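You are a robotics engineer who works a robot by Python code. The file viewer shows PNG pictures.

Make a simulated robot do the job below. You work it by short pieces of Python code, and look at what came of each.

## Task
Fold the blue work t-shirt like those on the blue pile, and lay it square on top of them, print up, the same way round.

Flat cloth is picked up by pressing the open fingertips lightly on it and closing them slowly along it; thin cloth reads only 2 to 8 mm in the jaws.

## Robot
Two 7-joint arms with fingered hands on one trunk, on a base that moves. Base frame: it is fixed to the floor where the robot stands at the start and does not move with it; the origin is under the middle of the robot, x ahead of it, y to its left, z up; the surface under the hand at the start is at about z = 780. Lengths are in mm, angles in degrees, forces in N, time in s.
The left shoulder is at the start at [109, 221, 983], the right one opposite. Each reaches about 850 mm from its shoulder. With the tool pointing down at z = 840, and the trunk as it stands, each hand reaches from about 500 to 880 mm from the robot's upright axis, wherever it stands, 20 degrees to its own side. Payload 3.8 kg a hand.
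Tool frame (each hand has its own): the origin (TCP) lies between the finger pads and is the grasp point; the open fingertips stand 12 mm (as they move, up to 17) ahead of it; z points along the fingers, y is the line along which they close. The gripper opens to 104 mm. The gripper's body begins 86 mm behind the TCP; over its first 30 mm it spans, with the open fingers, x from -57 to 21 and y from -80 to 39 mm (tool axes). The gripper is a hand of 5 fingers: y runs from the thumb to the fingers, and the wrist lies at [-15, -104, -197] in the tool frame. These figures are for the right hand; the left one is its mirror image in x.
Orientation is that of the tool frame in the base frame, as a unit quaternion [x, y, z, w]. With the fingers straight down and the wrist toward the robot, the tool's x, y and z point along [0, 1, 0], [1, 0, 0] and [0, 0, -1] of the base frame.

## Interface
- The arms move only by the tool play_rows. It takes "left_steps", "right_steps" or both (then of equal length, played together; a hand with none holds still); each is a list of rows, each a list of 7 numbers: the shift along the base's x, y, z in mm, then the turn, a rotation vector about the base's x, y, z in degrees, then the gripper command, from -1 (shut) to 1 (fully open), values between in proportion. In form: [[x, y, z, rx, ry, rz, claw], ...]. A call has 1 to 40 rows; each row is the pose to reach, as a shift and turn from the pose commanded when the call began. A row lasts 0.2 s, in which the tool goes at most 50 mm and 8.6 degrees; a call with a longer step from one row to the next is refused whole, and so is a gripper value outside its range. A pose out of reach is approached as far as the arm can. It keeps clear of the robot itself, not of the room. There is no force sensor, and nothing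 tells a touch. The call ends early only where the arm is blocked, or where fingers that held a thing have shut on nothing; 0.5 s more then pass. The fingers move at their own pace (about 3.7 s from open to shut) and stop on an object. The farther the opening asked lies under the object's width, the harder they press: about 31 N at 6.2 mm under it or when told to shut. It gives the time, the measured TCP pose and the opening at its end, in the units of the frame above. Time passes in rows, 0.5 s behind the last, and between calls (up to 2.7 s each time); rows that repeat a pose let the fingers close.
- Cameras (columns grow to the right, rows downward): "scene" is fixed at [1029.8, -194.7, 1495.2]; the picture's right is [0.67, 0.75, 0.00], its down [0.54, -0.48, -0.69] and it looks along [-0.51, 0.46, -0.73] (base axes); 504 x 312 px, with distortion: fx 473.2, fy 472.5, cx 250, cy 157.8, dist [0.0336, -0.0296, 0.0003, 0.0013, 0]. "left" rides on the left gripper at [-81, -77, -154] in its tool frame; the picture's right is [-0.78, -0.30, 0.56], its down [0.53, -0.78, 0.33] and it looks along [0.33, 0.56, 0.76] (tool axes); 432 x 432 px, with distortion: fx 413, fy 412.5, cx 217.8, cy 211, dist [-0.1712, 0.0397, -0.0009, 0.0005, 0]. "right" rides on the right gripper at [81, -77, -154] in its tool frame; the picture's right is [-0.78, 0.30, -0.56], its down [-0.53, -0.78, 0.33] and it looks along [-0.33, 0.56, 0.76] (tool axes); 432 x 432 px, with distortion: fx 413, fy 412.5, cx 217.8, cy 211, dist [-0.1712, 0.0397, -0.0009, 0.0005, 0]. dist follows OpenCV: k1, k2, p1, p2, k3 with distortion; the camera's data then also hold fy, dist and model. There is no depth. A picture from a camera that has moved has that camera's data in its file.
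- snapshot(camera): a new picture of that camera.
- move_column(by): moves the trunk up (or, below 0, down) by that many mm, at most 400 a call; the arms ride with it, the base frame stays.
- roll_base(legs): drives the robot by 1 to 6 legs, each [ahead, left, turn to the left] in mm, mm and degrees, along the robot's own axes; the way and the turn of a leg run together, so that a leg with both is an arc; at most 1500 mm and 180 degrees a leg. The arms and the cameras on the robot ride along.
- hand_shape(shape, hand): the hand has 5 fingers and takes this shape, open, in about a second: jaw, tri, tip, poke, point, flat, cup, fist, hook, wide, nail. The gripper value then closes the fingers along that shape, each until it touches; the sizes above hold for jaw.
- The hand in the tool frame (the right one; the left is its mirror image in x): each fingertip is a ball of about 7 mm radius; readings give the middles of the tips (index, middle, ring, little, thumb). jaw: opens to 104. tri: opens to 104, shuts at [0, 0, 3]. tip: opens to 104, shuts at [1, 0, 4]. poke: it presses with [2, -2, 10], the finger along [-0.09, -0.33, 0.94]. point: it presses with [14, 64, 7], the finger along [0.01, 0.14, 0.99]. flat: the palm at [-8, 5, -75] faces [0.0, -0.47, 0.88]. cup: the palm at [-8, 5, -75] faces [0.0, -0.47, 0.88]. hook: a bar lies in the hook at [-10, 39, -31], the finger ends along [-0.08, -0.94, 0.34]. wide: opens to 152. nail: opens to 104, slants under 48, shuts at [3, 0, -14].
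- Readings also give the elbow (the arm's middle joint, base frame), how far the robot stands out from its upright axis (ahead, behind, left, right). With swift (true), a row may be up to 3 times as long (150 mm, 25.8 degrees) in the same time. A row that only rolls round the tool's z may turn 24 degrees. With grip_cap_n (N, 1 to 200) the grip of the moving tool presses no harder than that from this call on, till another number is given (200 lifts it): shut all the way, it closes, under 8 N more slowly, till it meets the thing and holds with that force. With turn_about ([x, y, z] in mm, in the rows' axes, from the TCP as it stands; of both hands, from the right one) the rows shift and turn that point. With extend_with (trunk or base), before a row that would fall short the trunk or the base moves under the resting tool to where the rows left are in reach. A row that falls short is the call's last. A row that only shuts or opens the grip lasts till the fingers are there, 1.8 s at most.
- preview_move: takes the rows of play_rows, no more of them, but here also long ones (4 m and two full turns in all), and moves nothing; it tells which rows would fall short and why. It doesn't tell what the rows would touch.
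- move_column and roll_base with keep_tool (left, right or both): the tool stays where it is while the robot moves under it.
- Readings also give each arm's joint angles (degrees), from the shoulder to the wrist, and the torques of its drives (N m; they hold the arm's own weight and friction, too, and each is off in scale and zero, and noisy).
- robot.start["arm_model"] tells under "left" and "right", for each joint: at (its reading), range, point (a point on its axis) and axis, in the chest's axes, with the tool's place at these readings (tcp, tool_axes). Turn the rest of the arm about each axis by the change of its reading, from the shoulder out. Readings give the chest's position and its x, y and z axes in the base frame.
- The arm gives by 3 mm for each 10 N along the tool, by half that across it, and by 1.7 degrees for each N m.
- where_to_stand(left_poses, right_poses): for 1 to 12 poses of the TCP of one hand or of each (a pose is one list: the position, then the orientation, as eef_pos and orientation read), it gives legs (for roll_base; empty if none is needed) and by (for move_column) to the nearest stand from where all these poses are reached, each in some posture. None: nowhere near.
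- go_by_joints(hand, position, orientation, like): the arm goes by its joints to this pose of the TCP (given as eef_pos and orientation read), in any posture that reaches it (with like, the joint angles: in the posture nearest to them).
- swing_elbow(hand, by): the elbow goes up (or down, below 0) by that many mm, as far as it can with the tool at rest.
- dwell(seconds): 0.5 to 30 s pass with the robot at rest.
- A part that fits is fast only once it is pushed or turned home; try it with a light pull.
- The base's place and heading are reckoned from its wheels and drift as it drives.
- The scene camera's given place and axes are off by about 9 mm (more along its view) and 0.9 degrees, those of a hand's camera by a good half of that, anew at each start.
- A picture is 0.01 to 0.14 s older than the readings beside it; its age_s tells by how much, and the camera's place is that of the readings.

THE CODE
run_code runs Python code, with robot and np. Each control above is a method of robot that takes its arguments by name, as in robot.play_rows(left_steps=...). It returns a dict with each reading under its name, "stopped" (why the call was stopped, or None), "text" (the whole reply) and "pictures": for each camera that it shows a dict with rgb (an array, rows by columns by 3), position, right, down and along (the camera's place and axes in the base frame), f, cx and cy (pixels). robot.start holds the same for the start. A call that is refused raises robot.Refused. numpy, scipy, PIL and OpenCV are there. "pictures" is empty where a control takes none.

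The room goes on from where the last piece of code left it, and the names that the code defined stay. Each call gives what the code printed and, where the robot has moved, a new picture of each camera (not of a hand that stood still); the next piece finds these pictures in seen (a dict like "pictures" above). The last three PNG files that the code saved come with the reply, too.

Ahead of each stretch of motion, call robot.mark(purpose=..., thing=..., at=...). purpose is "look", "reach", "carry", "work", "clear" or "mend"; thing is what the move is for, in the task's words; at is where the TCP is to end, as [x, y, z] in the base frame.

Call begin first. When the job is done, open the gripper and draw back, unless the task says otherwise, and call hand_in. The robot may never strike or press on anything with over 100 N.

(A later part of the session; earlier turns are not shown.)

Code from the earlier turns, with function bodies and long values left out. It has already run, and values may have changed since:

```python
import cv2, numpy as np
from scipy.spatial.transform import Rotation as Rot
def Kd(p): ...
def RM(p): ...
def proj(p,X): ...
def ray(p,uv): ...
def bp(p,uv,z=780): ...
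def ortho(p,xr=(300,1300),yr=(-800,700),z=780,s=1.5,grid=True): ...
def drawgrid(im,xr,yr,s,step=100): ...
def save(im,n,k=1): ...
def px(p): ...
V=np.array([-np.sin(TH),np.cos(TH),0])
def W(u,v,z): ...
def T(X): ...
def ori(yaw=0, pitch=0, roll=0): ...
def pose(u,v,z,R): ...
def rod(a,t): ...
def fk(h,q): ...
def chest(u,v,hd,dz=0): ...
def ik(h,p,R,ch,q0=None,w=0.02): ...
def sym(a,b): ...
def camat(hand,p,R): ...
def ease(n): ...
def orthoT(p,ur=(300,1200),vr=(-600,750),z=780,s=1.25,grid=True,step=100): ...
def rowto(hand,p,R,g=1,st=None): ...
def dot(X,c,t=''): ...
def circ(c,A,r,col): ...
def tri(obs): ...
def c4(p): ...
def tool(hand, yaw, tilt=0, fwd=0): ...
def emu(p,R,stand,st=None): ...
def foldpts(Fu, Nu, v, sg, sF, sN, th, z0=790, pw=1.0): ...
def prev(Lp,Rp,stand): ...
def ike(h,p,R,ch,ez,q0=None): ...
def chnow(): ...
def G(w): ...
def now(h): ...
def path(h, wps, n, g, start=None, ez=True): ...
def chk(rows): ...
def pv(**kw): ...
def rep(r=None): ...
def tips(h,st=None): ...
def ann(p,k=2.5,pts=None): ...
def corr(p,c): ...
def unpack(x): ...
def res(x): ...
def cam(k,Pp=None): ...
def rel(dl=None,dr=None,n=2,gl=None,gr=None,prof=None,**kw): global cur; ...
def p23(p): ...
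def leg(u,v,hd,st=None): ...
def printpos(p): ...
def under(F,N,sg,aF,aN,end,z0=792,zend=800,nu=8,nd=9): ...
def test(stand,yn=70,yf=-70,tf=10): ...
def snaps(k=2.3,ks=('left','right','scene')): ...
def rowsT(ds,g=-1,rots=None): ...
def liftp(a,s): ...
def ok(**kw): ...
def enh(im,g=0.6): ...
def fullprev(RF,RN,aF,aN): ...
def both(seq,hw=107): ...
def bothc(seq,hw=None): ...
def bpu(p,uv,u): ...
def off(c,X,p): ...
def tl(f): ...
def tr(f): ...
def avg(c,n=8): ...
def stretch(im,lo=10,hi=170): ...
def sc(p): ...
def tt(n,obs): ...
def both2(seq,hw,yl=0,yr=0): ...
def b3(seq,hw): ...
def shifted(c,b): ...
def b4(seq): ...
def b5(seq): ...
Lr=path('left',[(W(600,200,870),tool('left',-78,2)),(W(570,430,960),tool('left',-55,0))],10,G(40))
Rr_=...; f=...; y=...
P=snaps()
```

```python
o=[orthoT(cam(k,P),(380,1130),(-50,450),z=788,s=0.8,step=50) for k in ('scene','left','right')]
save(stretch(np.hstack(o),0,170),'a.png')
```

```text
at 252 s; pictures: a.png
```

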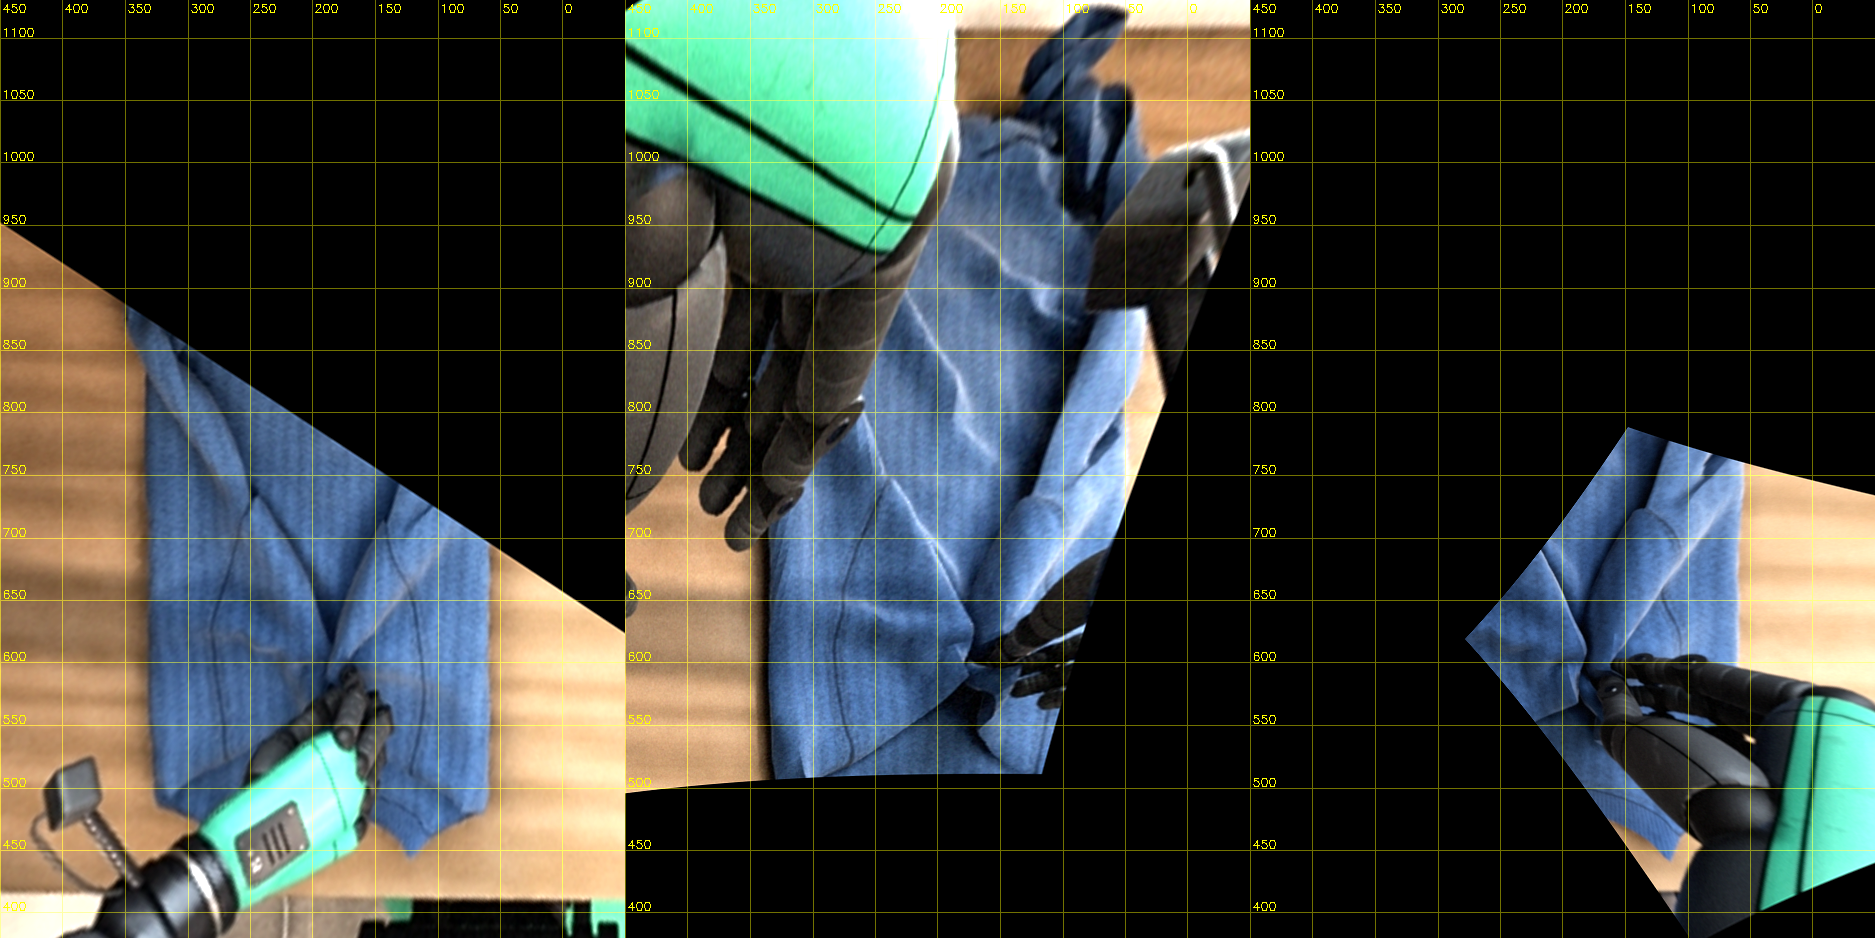

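```python
Rr_=path('right',[(W(593,190,815),tool('right',-64,0,-3))],2,-1)
if ok(right_steps=Rr_): cur=robot.play_rows(right_steps=Rr_)
robot.mark(purpose='clear',thing='blue work t-shirt, right side',at=[float(x) for x in W(590,180,860)])
rel(None,(0,3,9),gr=[G(14),G(26),G(36),G(40)],n=4)
rep()
for yr,yl in((-60,-60),(-45,-60),(20,-40),(35,-40)):
    Lp=[(W(545,290,860),tool('left',yl,0)),(W(545,290,795),tool('left',yl,0)),(W(445,290,795),tool('left',yl,0))]
    Rp=[(W(545,105,860),tool('right',yr,0)),(W(545,105,795),tool('right',yr,0)),(W(445,105,795),tool('right',yr,0))]
    print(yr,yl,prev(Lp,Rp,(50,82,0)))
```

```text
every row is in reach [(5.0, 3.4)]
t 254.1 stopped None base [65.0, 66.8, -9.2] chest [137.4, 57.7, 997.5] out [580.0, 380.0, 570.0, 360.0]
left [569.9 430.2 959.7] w 36.7 y [ 0.57 -0.82 -0.  ] z [-0.003  0.001 -1.   ] elbow [241. 583. 997.] q [109.3, 79.6, -59.7, 96.6, 114.8, -88.3, -32.0] 
   tq [10.09, 0.66, 6.58, -1.37, 0.31, 0.71, 0.21] tips [[-6.0, 27.0, 4.8], [11.1, 26.7, 4.1], [27.8, 27.7, 0.0], [43.0, 29.7, -12.1], [0.8, -28.1, 2.6]]
right [593.7 192.8 824.4] w 36.0 y [ 0.44 -0.9  -0.05] z [-0.022  0.043 -0.999] elbow [ 432.  -40. 1046.] q [124.5, -14.7, -99.3, 63.1, -94.7, 111.0, -43.3] 
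   tq [14.33, 1.91, 5.88, -2.14, -0.52, 0.39, 0.03] tips [[5.9, 25.7, 4.1], [-11.3, 26.6, 3.9], [-28.1, 24.8, 1.0], [-42.5, 28.0, -12.1], [0.8, -26.5, 2.5]]
-60 -60 every row is in reach
-45 -60 every row is in reach
20 -40 left hand would fall short: row 3 (row 3: joint 4 at its end (1 is at the shoulder); short by 29.0 mm and 0.0 degrees; the last pose is in reach with the trunk moved by 50.0 mm; with extend_with the robot looks for a place from wh
35 -40 left hand would fall short: row 3 (row 3: joint 4 at its end (1 is at the shoulder); short by 29.0 mm and 0.0 degrees; the last pose is in reach with the trunk moved by 50.0 mm; with extend_with the robot looks for a place from wh
at 254 s; pictures: scene, right
```

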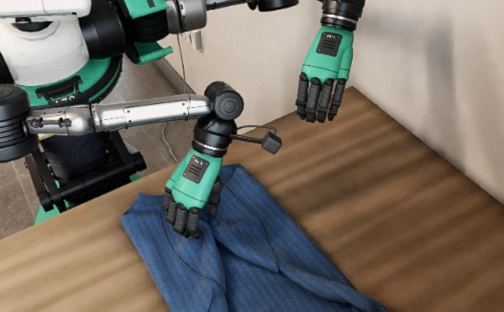

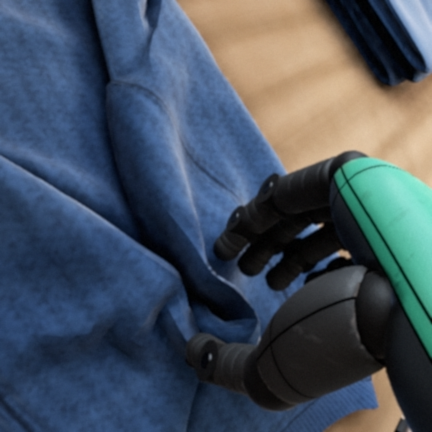

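```python
Lg=tool('left',-62,2);Rg=tool('right',-58,0)
robot.mark(purpose='reach',thing='blue work t-shirt, shoulders',at=[float(x) for x in W(548,285,793)])
Rr_=path('right',[(W(588,178,856),tool('right',-62,0)),(W(555,112,850),Rg),(W(546,106,815),Rg),(W(545,106,793.2),Rg)],13,G(36))
Lr=path('left',[(W(560,350,915),tool('left',-58,1)),(W(550,290,835),Lg),(W(548,286,792.2),Lg)],13,G(36))
if ok(left_steps=Lr,right_steps=Rr_):
    cur=robot.play_rows(left_steps=Lr,right_steps=Rr_)
rep()
print(T(tips('left')).round(1),T(tips('right')).round(1))
```

```text
every row is in reach [(23.0, 0.9), (19.0, 1.1)]
t 257.2 stopped None base [65.0, 66.9, -9.2] chest [136.6, 57.6, 997.8] out [560.0, 380.0, 570.0, 360.0]
left [547.8 285.5 794.8] w 34.2 y [ 0.47 -0.88  0.01] z [ 0.035  0.01  -0.999] elbow [244. 582. 968.] q [91.7, 79.1, -68.7, 122.4, 100.4, -58.5, -22.8] 
   tq [7.42, 3.3, 5.19, -0.32, 0.2, 0.42, 0.13] tips [[-5.5, 24.6, 4.1], [10.9, 26.1, 3.6], [27.7, 25.7, 0.8], [43.3, 27.9, -12.3], [-0.1, -25.9, 2.5]]
right [544.8 106.2 795.4] w 37.1 y [ 0.53 -0.85  0.  ] z [ 0.004 -0.    -1.   ] elbow [ 436. -124. 1093.] q [134.1, 2.1, -109.3, 97.7, -88.0, 101.2, -32.8] 
   tq [11.19, 2.34, 4.92, -2.56, -0.18, 0.15, -0.02] tips [[5.7, 24.9, 3.9], [-11.2, 24.2, 3.5], [-27.6, 25.8, 0.0], [-42.5, 28.0, -12.1], [0.2, -25.8, 2.8]]
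[[554.7 261.2 790.7]
 [569.9 267.7 791.8]
 [584.3 276.  795.2]
 [598.7 281.3 808.8]
 [535.5 308.3 792.1]] [[562.9  88.2 791.6]
 [548.2  79.8 791.9]
 [535.2  69.7 795.4]
 [523.7  59.9 807.4]
 [531.2 128.2 792.5]]
at 257 s; pictures: scene, right, left
```

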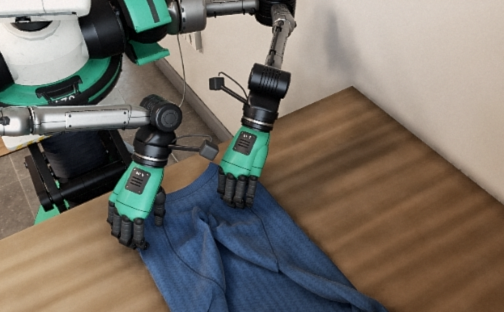

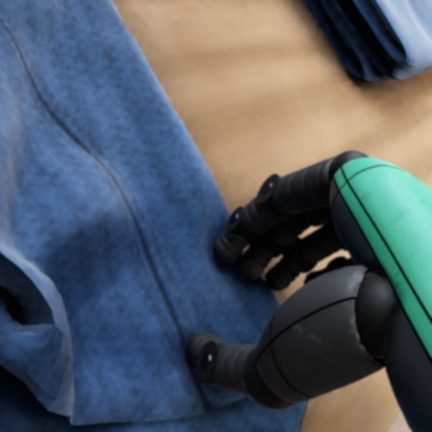

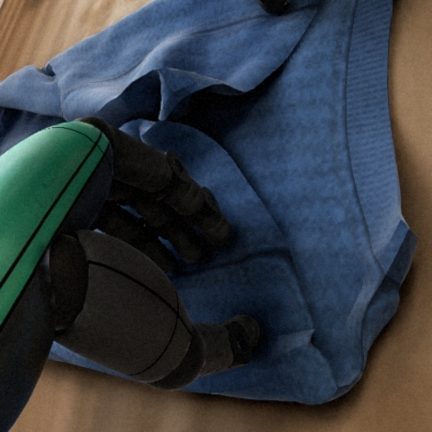

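```python
robot.mark(purpose='work',thing='blue work t-shirt',at=[float(x) for x in W(450,285,793)])
pr=ease(9)
Lr=rowsT([(-99*s,0,0) for s in pr],G(36));Rr_=rowsT([(-94*s,0,0) for s in pr],G(36))
if ok(left_steps=Lr,right_steps=Rr_):
    cur=robot.play_rows(left_steps=Lr,right_steps=Rr_)
rep()
P=snaps()
```

```text
every row is in reach [(14.0, 0.0), (13.0, 0.0)]
t 259.5 stopped None base [65.0, 66.8, -9.2] chest [137.1, 57.5, 997.6] out [460.0, 380.0, 580.0, 360.0]
left [448.8 285.2 794.1] w 20.2 y [ 0.47 -0.88  0.01] z [ 0.035  0.008 -0.999] elbow [ 152.  593. 1000.] q [88.9, 98.5, -67.7, 142.8, 103.7, -52.0, -21.5] 
   tq [3.67, 2.9, 3.93, -1.09, 0.2, -0.1, 0.25] tips [[-5.2, 18.3, 3.8], [11.3, 16.6, 4.8], [27.1, 13.5, -0.2], [42.5, 14.6, -11.2], [0.2, -16.0, 3.2]]
right [451.1 105.9 795.5] w 34.2 y [ 0.53 -0.85  0.  ] z [ 0.006  0.    -1.   ] elbow [ 432. -121. 1101.] q [135.5, 1.5, -104.3, 112.7, -81.7, 104.4, -16.8] 
   tq [9.74, 2.12, 5.56, -1.97, 0.35, 0.13, -0.11] tips [[5.7, 24.9, 3.9], [-11.2, 25.3, 4.6], [-27.6, 25.8, 0.0], [-42.5, 28.0, -12.1], [0.2, -25.8, 2.8]]
at 260 s; pictures: scene, right, left, left.png, right.png, scene.png
```

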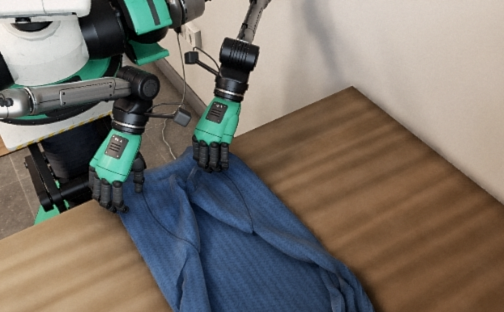

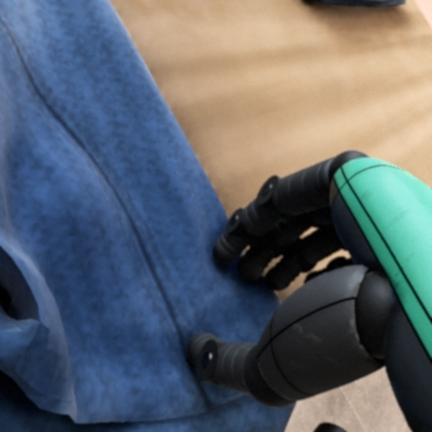

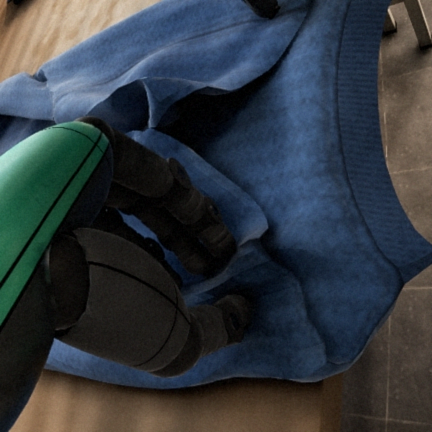

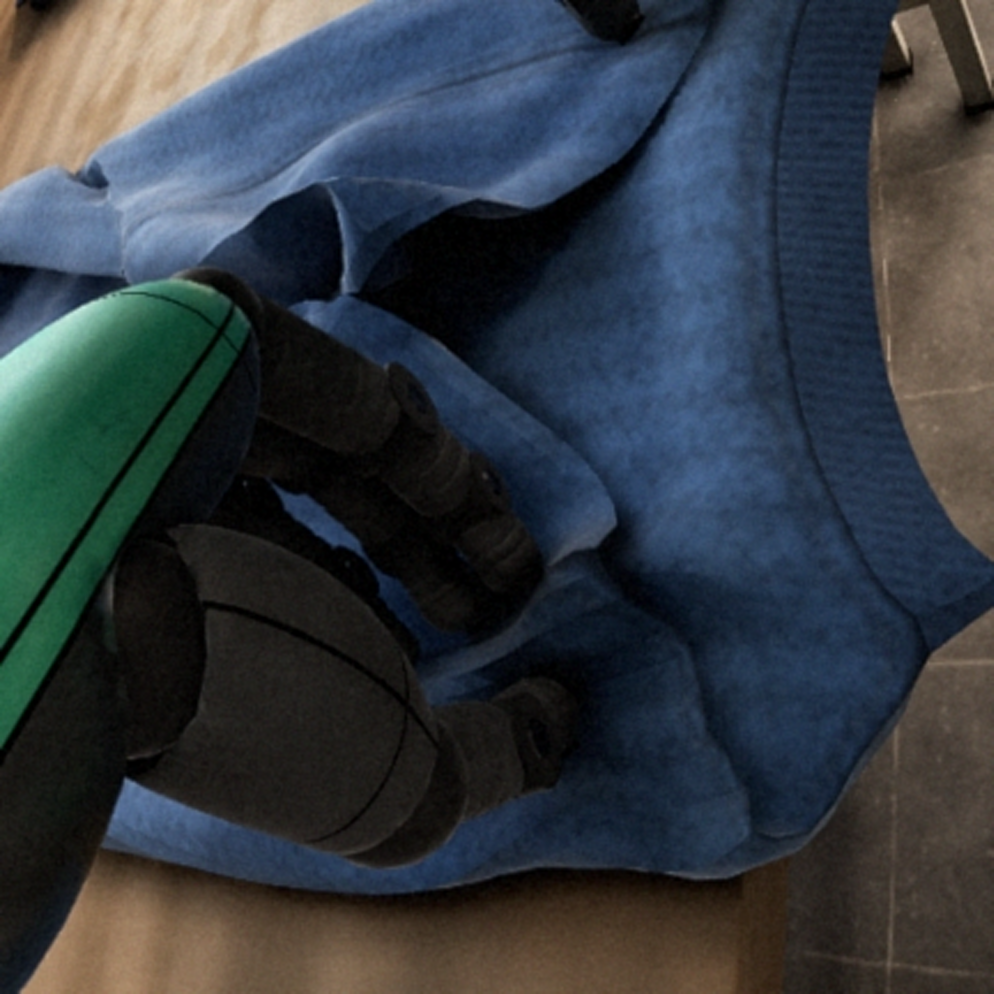

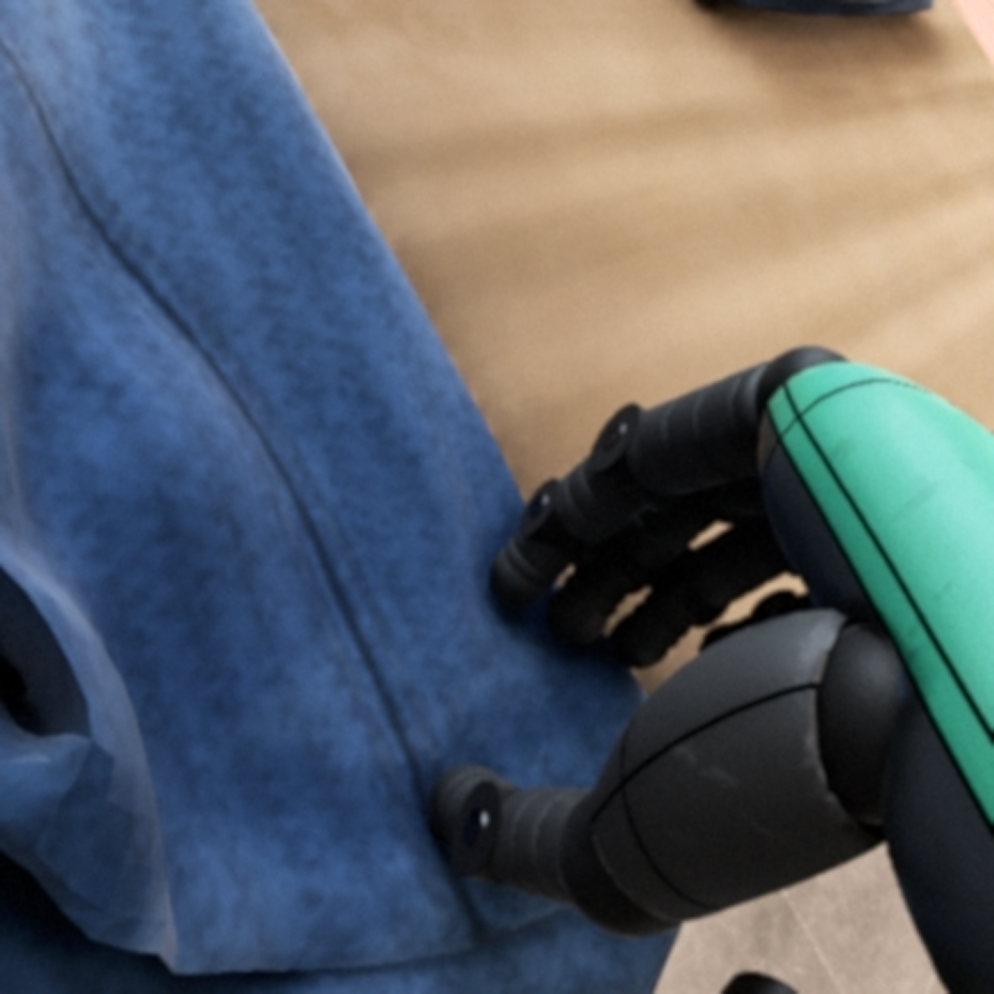

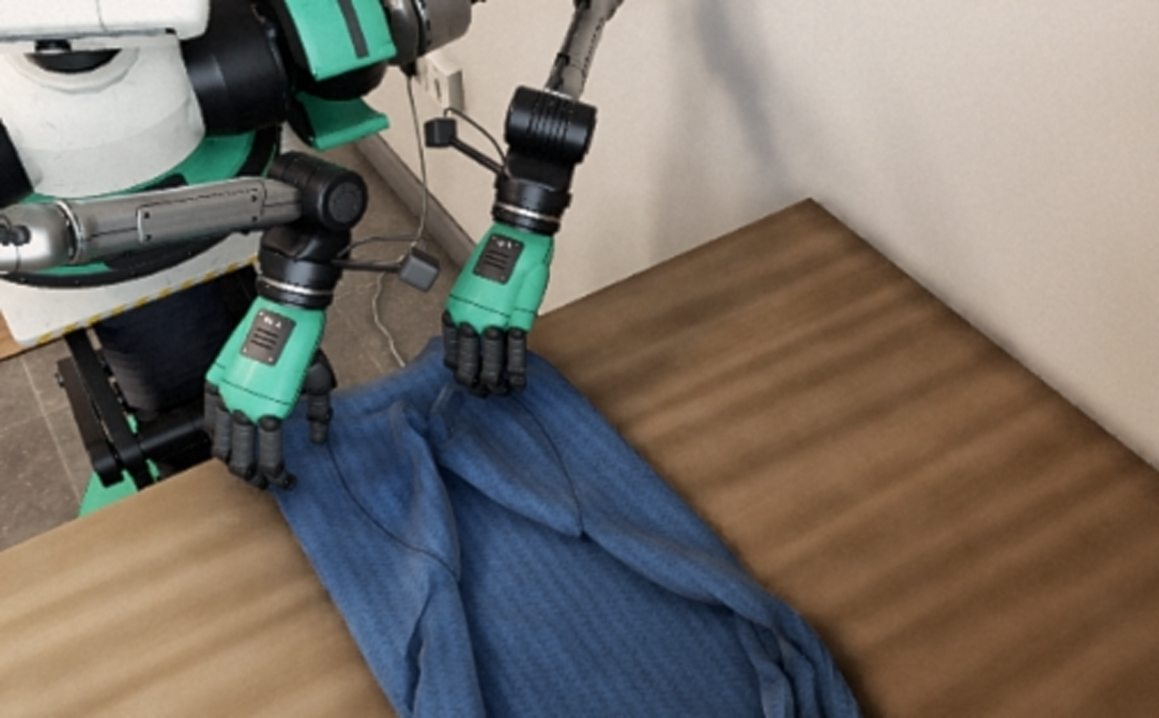

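```python
robot.mark(purpose='reach',thing='blue work t-shirt, hem corners',at=[float(x) for x in W(830,320,950)])
rel((0,0,7),(0,0,7),gl=[G(30),G(38),G(40)],gr=G(38),n=3)
Lr=path('left',[(W(455,288,850),Lg),(W(560,315,925),tool('left',-35,0)),(W(700,335,960),tool('left',-8,0))],12,G(45))
Rr_=path('right',[(W(457,104,850),Rg),(W(560,75,925),tool('right',-28,0)),(W(700,55,960),tool('right',8,0))],12,G(45))
assert ok(left_steps=Lr,right_steps=Rr_)
cur=robot.play_rows(left_steps=Lr,right_steps=Rr_)
cur=robot.roll_base(legs=[leg(180,88,0)])
rep()
A={'scene':avg('scene',3),'left':avg('left',4),'right':avg('right',4)}
o=[orthoT(cam(k,A),(650,1100),(-30,420),z=792,s=0.7,step=50) for k in ('scene','left','right')]
save(stretch(np.hstack(o),0,150),'a.png')
save(np.hstack([stretch(A[k]['f32'],0,150) for k in('left','right')]),'b.png',2.2)
```

```text
every row is in reach [(35.0, 6.6), (35.0, 7.8)]
t 265.9 stopped None base [193.4, 56.8, -9.2] chest [264.1, 48.8, 997.8] out [710.0, 370.0, 520.0, 390.0]
left [827.  346.5 958.5] w 43.2 y [ 0.99 -0.14 -0.  ] z [-0.003  0.003 -1.   ] elbow [ 480.  534. 1005.] q [112.7, 54.5, -64.3, 92.2, 74.8, -84.9, 26.6] 
   tq [15.28, 0.47, 6.95, -0.93, -0.41, 0.68, 0.19] tips [[-6.0, 28.9, 3.9], [11.0, 28.6, 3.7], [28.1, 30.1, 0.7], [41.9, 31.2, -11.8], [0.9, -29.5, 3.2]]
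right [825.8  65.6 959.5] w 42.8 y [ 0.99  0.14 -0.01] z [-0.006 -0.001 -1.   ] elbow [ 539. -230. 1102.] q [136.2, 25.5, -95.4, 85.0, -96.4, 75.2, -126.1] 
   tq [15.63, 1.03, 7.8, -2.8, -0.54, -0.57, 0.01] tips [[5.7, 29.6, 4.3], [-11.7, 29.8, 3.9], [-28.0, 29.7, -0.1], [-41.9, 31.7, -11.9], [-0.4, -30.4, 2.4]]
at 266 s; pictures: scene, right, left, a.png, b.png
```

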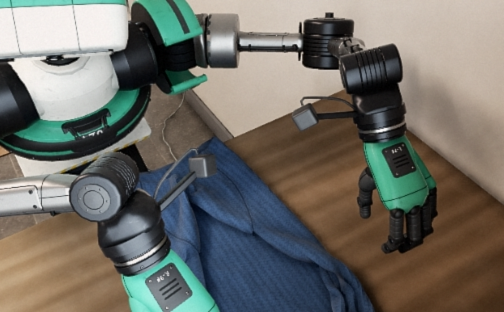

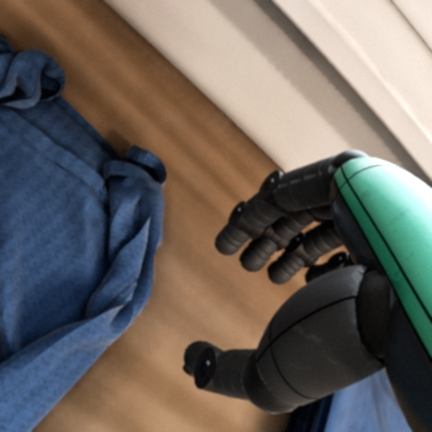

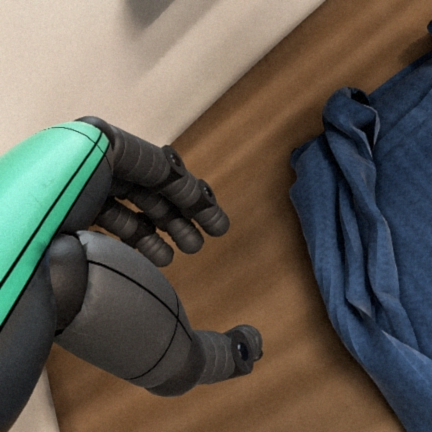

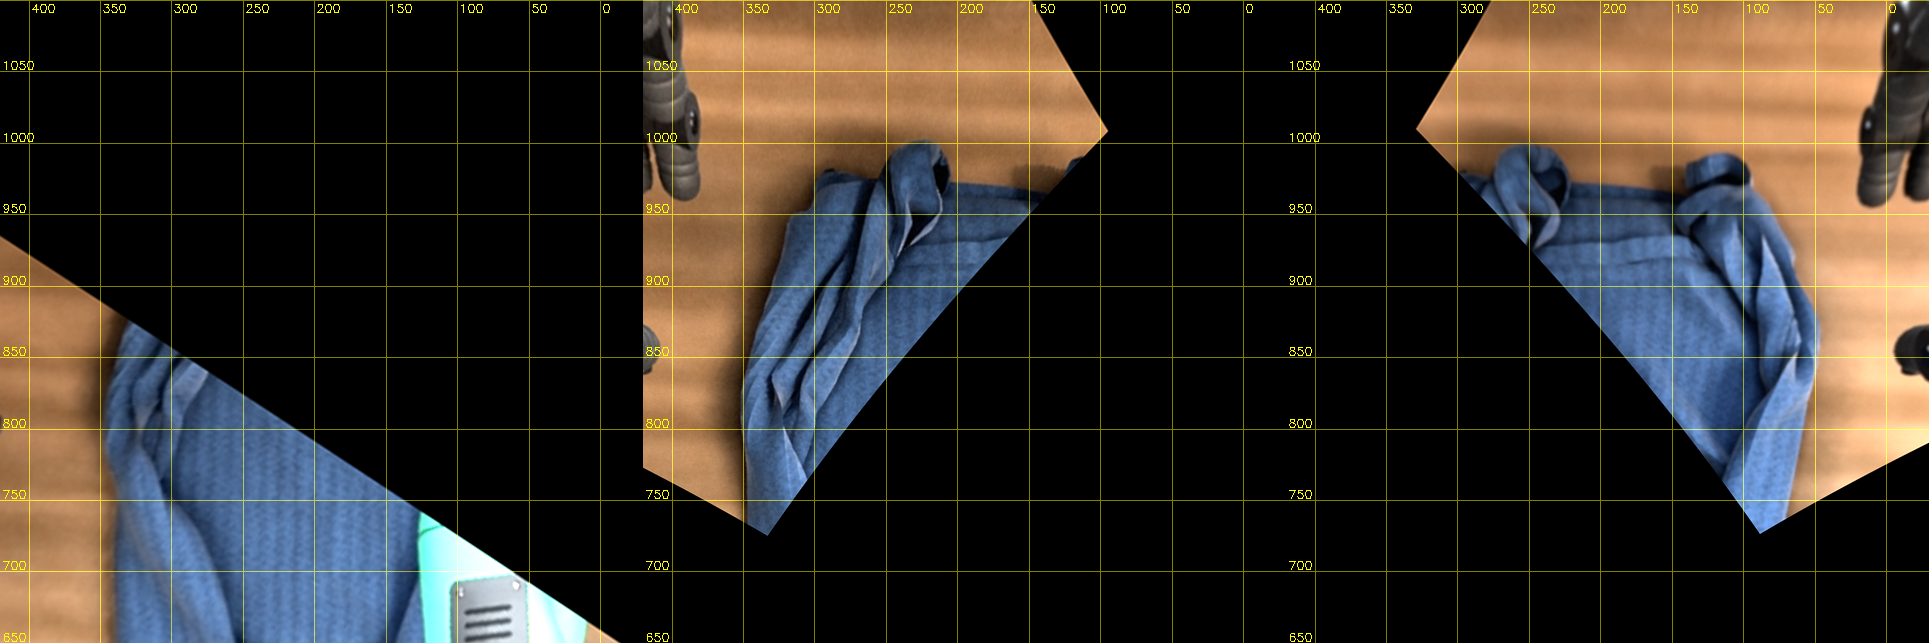

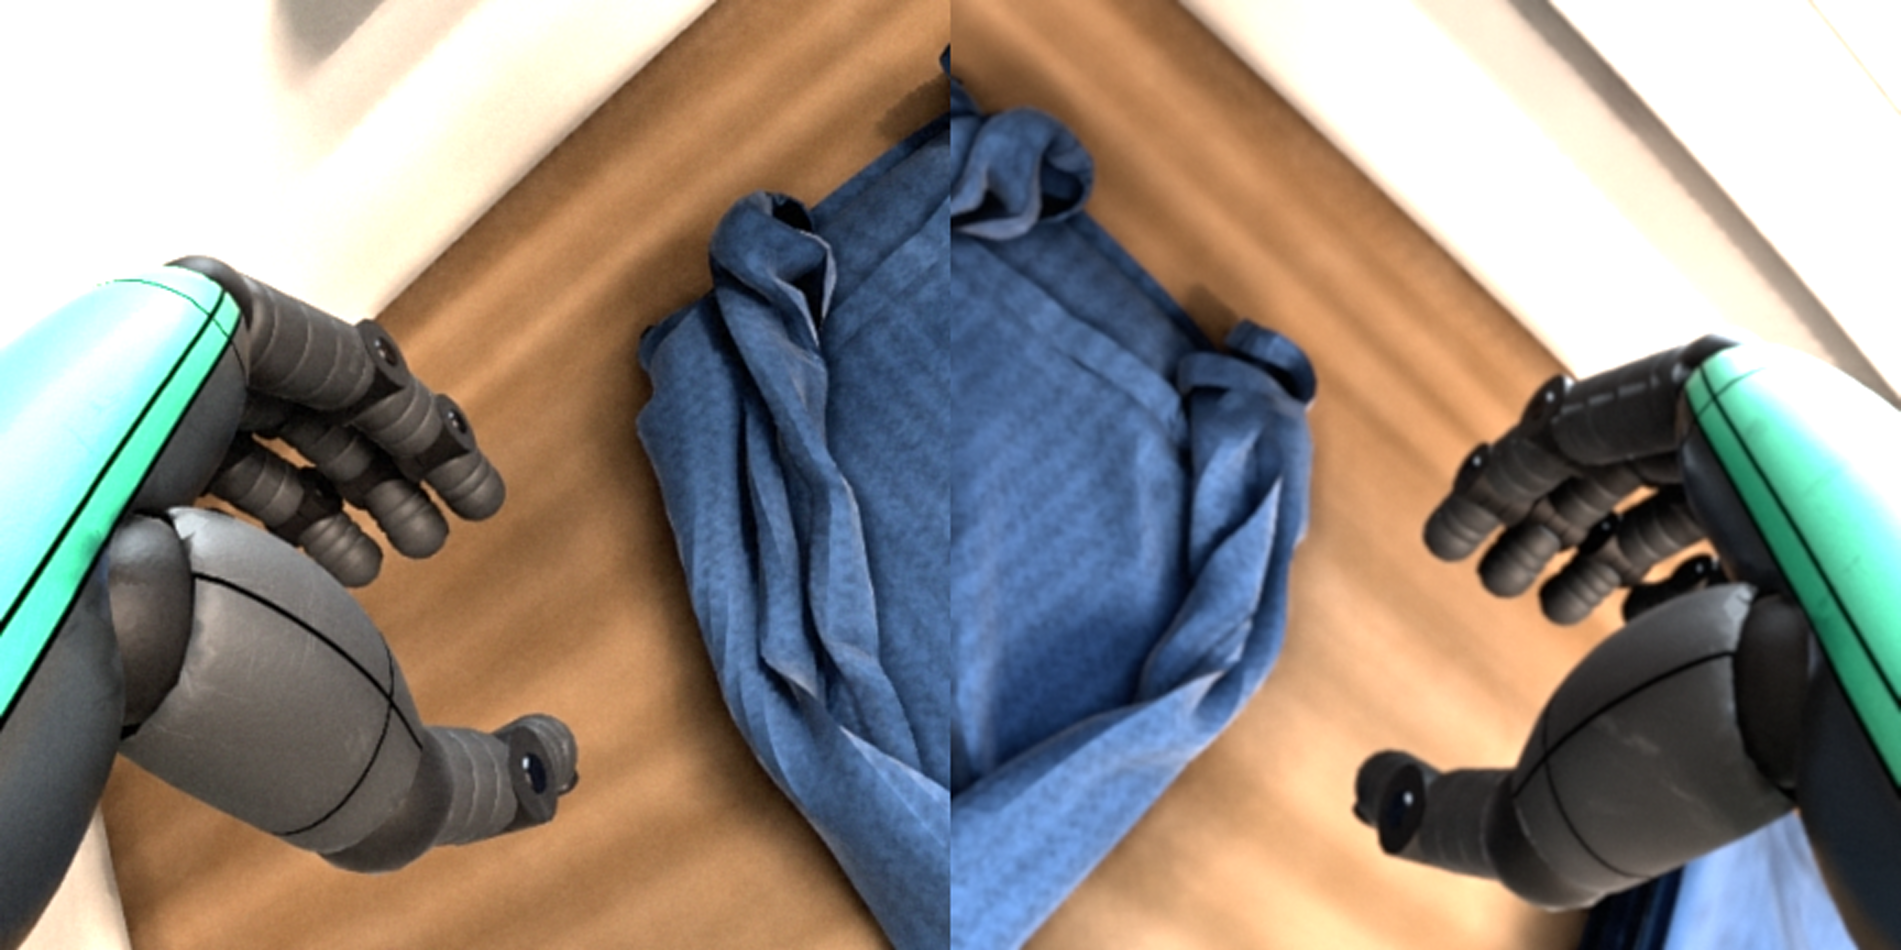

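```python
A={'left':avg('left',10),'right':avg('right',10)}
a=stretch(A['left']['f32'][70:200,280:410],0,110);b=stretch(A['right']['f32'][20:150,0:130],0,140);c=stretch(A['right']['f32'][130:260,70:200],0,150)
save(np.hstack([a,b,c]),'a.png',5)
```

```text
at 266 s; pictures: a.png
```

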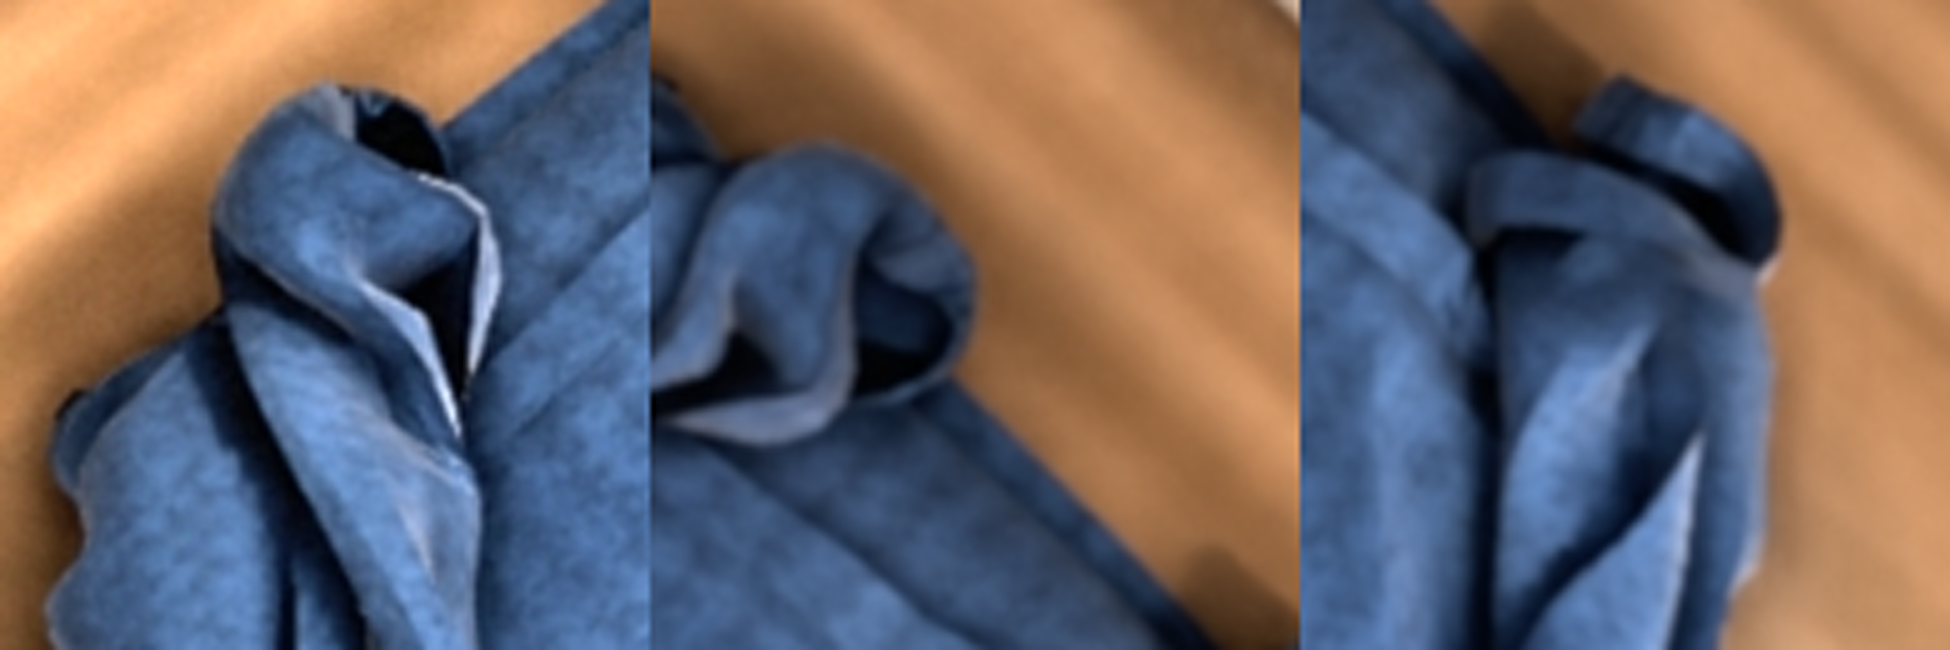

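```python
cl,cr=cam('left',A),cam('right',A)
la=lambda p:(np.array(p,float)+.5)/5-.5+[280,70]
rb=lambda p:(np.array(p,float)-[650,0]+.5)/5-.5+[0,20]
rc=lambda p:(np.array(p,float)-[1300,0]+.5)/5-.5+[70,130]
tt('notch',[(cl,la((355,275))),(cr,rb((735,295)))])
tt('inner lip',[(cl,la((482,210))),(cr,rb((845,400)))])
tt('far hole top',[(cl,la((355,130))),(cr,rb((885,215)))])
for z in (800,812,825):
    print(z,'L tip',T(bp(cl,la([(300,90),(215,200),(300,180)]),z)).round(0).tolist(),'R',T(bp(cr,rc([(1625,80),(1775,220),(1755,285),(1700,200),(1480,190)]),z)).round(0).tolist())
st=(176.7,87,0)
for h,pts in (('left',[(985,240,805),(1000,335,900),(1018,225,815)]),('right',[(972,112,805),(995,62,900),(1012,170,815)]),('left',[(972,112,805),(995,62,900),(1012,170,815)])):
  for p in pts:
    out=[]
    for y in range(-135,120,15):
        best=None
        for lean in (0,15,30):
            R=Rot.from_rotvec(-np.radians(lean)*V)*tool(h,y)
            q,e,_=ik(h,W(*p),R,chest(*st),np.array(cur[h+'_joint angles']))
            if e<2: best=lean;break
        out.append(f'{y}:{best}')
    print(h,p,' '.join(out))
```

```text
notch [928.2 241.4 835.4] [[1.4, 1.5], [1.3, -1.7]]
inner lip [928.8 219.3 828.8] [[-0.4, -0.4], [-0.3, 0.4]]
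far hole top [937.6 228.8 857.2] [[-1.9, -2.1], [-1.8, 2.1]]
800 L tip [[995.0, 219.0, 800.0], [988.0, 244.0, 800.0], [979.0, 231.0, 800.0]] R [[979.0, 138.0, 800.0], [978.0, 100.0, 800.0], [963.0, 96.0, 800.0], [970.0, 113.0, 800.0], [940.0, 145.0, 800.0]]
812 L tip [[985.0, 221.0, 812.0], [979.0, 246.0, 812.0], [969.0, 233.0, 812.0]] R [[970.0, 138.0, 812.0], [969.0, 102.0, 812.0], [955.0, 97.0, 812.0], [961.0, 115.0, 812.0], [932.0, 145.0, 812.0]]
825 L tip [[974.0, 224.0, 825.0], [968.0, 247.0, 825.0], [959.0, 235.0, 825.0]] R [[960.0, 139.0, 825.0], [959.0, 103.0, 825.0], [946.0, 99.0, 825.0], [952.0, 116.0, 825.0], [924.0, 145.0, 825.0]]
left (985, 240, 805) -135:None -120:None -105:None -90:30 -75:30 -60:15 -45:15 -30:0 -15:0 0:0 15:0 30:0 45:15 60:15 75:30 90:30 105:None
left (1000, 335, 900) -135:None -120:None -105:None -90:None -75:None -60:30 -45:15 -30:15 -15:15 0:0 15:0 30:15 45:15 60:15 75:30 90:30 105:None
left (1018, 225, 815) -135:None -120:None -105:None -90:None -75:None -60:30 -45:15 -30:15 -15:15 0:15 15:15 30:15 45:15 60:30 75:None 90:None 105:None
right (972, 112, 805) -135:None -120:None -105:None -90:None -75:None -60:None -45:30 -30:15 -15:15 0:15 15:15 30:15 45:30 60:None 75:None 90:None 105:None
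right (995, 62, 900) -135:None -120:None -105:None -90:None -75:None -60:None -45:30 -30:15 -15:15 0:15 15:15 30:30 45:None 60:None 75:None 90:None 105:None
right (1012, 170, 815) -135:None -120:None -105:None -90:None -75:None -60:None -45:None -30:None -15:None 0:30 15:30 30:30 45:None 60:None 75:None 90:None 105:None
left (972, 112, 805) -135:None -120:None -105:None -90:30 -75:30 -60:15 -45:15 -30:0 -15:0 0:0 15:0 30:15 45:15 60:30 75:None 90:None 105:None
left (995, 62, 900) -135:None -120:None -105:None -90:None -75:30 -60:30 -45:30 -30:15 -15:15 0:15 15:15 30:30 45:None 60:None 75:None 90:None 105:None
left (1012, 170, 815) -135:None -120:None -105:None -90:None -75:30 -60:30 -45:15 -30:15 -15:15 0:15 15:15 30:15 45:30 60:30 75:None 90:None 105:None
at 266 s; pictures: none, as the robot has not moved
```

```python
A0=A
Lg=tool('left',-24,0,10);Rg=tool('right',22,0,10)
robot.mark(purpose='mend',thing='blue work t-shirt, hem corners',at=[float(x) for x in W(955,245,885)])
Lr=path('left',[(W(950,250,888),Lg)],7,G(45));Rr_=path('right',[(W(945,100,885),Rg)],7,G(45))
if ok(left_steps=Lr,right_steps=Rr_):
    cur=robot.play_rows(left_steps=Lr,right_steps=Rr_)
rep()
A={'left':avg('left',6),'right':avg('right',6)}
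save(stretch(A['left']['f32'],0,130),'left.png',2.3);save(stretch(A['right']['f32'],0,150),'right.png',2.3)
```

```text
every row is in reach [(31.0, 3.3), (26.0, 3.1)]
t 267.9 stopped None base [193.2, 56.8, -9.2] chest [263.3, 48.8, 997.7] out [830.0, 370.0, 440.0, 360.0]
left [949.4 249.5 888.3] w 43.2 y [ 0.9  -0.4   0.17] z [ 0.156 -0.068 -0.985] elbow [545. 455. 974.] q [105.5, 34.7, -66.9, 68.2, 72.4, -60.7, 7.6] 
   tq [18.27, 1.21, 6.6, 0.83, -0.32, 1.08, 0.25] tips [[-6.0, 28.9, 3.9], [11.0, 28.6, 3.7], [28.1, 30.1, 0.7], [41.9, 31.2, -11.8], [0.9, -29.5, 3.2]]
right [944.  100.4 885.7] w 42.8 y [0.91 0.37 0.18] z [ 0.164  0.064 -0.984] elbow [ 573. -180. 1039.] q [121.9, 15.4, -95.6, 61.5, -101.6, 50.8, -148.8] 
   tq [18.65, 0.73, 6.83, -1.38, -0.47, -1.09, 0.12] tips [[5.7, 29.6, 4.3], [-11.7, 29.8, 3.9], [-28.0, 29.7, -0.1], [-41.9, 31.7, -11.9], [-0.4, -30.4, 2.4]]
at 268 s; pictures: scene, right, left, left.png, right.png
```

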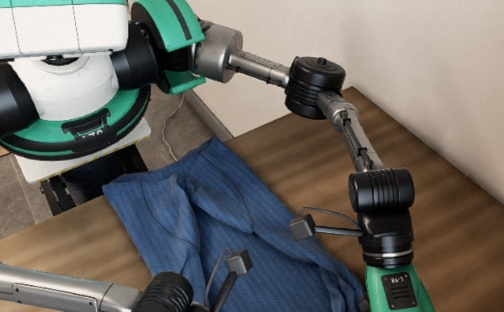

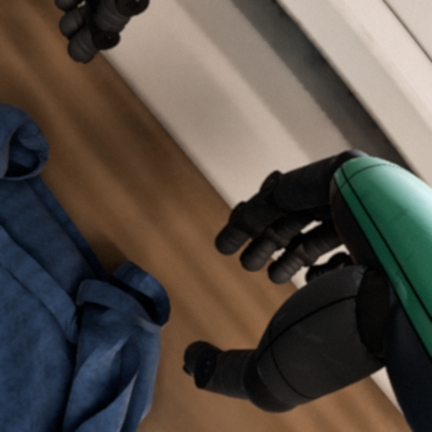

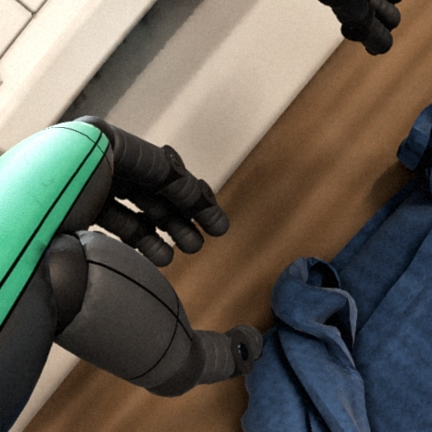

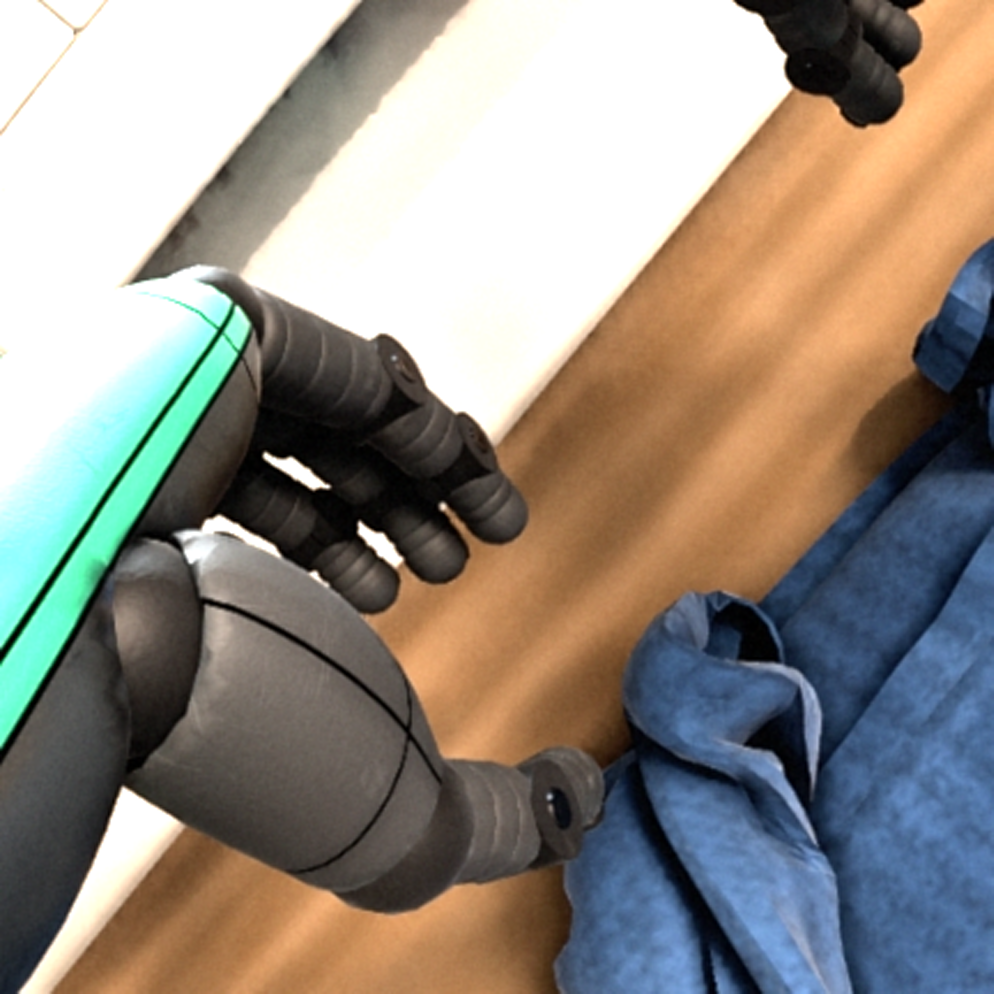

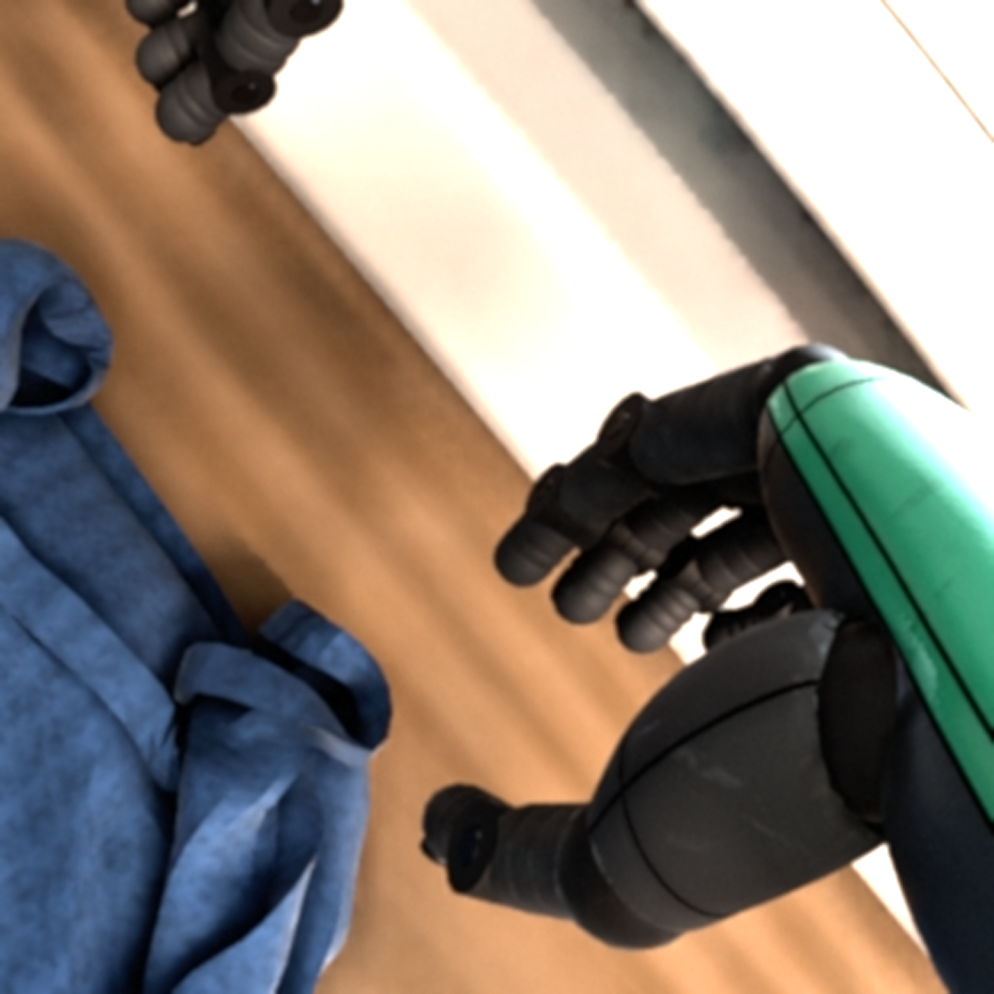

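```python
cl2,cr2=cam('left',A),cam('right',A)
tt('L inner lip',[(cl,la((482,210))),(cl2,p23((803,672)))])
tt('L hole top',[(cl,la((355,130))),(cl2,p23((706,645)))])
tt('L tip',[(cl,la((335,85))),(cl2,p23((695,594)))])
tt('L outer',[(cl,la((212,215))),(cl2,p23((625,695)))])
tt('L notch',[(cl,la((355,275))),(cl2,p23((712,738)))])
tt('L hole top R',[(cr,rb((885,215))),(cr2,p23((45,292)))])
tt('R far band end',[(cr,rc((1625,75))),(cr2,p23((297,600)))])
tt('R far band end2',[(cr,rc((1572,135))),(cr2,p23((260,630)))])
tt('R junction',[(cr,rc((1768,272))),(cr2,p23((372,752)))])
tt('R near band end',[(cr,rc((1472,170))),(cr2,p23((188,648)))])
tt('R pleat tip',[(cr,rc((1650,325))),(cr2,p23((282,785)))])
tt('R end stereo',[(cl2,p23((950,392))),(cr2,p23((260,630)))])
```

```text
L inner lip [934.8 216.5 817.7] [[1.2, 0.3], [-1.8, -0.2]]
L hole top [944.4 225.9 843.1] [[1.4, 0.7], [-2.3, -0.7]]
L tip [971.  218.3 821.9] [[1.2, 0.7], [-1.9, -0.6]]
L outer [964.4 249.3 825.8] [[1.0, 0.6], [-1.6, -0.6]]
L notch [933.2 240.9 831.3] [[-0.2, -0.1], [0.2, 0.1]]
L hole top R [945.6 231.7 849.5] [[-0.2, 0.5], [0.5, -0.7]]
R far band end [980.1 139.7 799.9] [[-0.7, -0.5], [0.9, 0.8]]
R far band end2 [990.4 139.7 759. ] [[-0.6, -0.5], [0.8, 0.8]]
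R junction [954.9  98.  816.5] [[-0.7, 0.1], [1.1, -0.1]]
R near band end [952.1 149.4 784.5] [[-0.5, -0.6], [0.6, 0.9]]
R pleat tip [924.7 110.3 825.6] [[-1.0, -0.2], [1.6, 0.4]]
R end stereo [945.6 141.2 827.2] [[-0.9, -0.7], [-0.9, 0.7]]
at 268 s; pictures: none, as the robot has not moved
```

```python
Lr=path('left',[(W(953,243,826),Lg)],5,G(45));Rr_=path('right',[(W(948,103,821),Rg)],5,G(45))
assert ok(left_steps=Lr,right_steps=Rr_)
cur=robot.play_rows(left_steps=Lr,right_steps=Rr_)
rep()
P=snaps(ks=('left','right'))
save(np.hstack([stretch(P[k]['rgb'],0,130) for k in('left','right')]),'a.png',2.2)
```

```text
every row is in reach [(16.0, 0.1), (16.0, 0.1)]
t 270.0 stopped None base [193.2, 56.8, -9.2] chest [263.4, 48.8, 997.7] out [830.0, 370.0, 440.0, 360.0]
left [952.4 243.2 826.3] w 43.2 y [ 0.9  -0.4   0.18] z [ 0.164 -0.072 -0.984] elbow [541. 457. 945.] q [99.1, 35.0, -67.7, 69.7, 68.8, -54.5, 9.1] 
   tq [18.28, 1.49, 6.68, 1.11, -0.27, 0.95, 0.23] tips [[-6.0, 28.9, 3.9], [11.0, 28.6, 3.7], [28.1, 30.1, 0.7], [41.9, 31.2, -11.8], [0.9, -29.5, 3.2]]
right [948.3 102.4 821.2] w 42.8 y [0.92 0.37 0.17] z [ 0.157  0.067 -0.985] elbow [ 577. -178. 1011.] q [116.5, 15.0, -98.3, 61.5, -106.1, 45.3, -145.2] 
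   tq [18.46, 0.39, 7.24, -1.43, -0.39, -0.93, 0.06] tips [[5.7, 29.6, 4.3], [-11.7, 29.8, 3.9], [-28.0, 29.7, -0.1], [-41.9, 31.7, -11.9], [-0.4, -30.4, 2.4]]
at 270 s; pictures: scene, right, left, left.png, right.png, a.png
```

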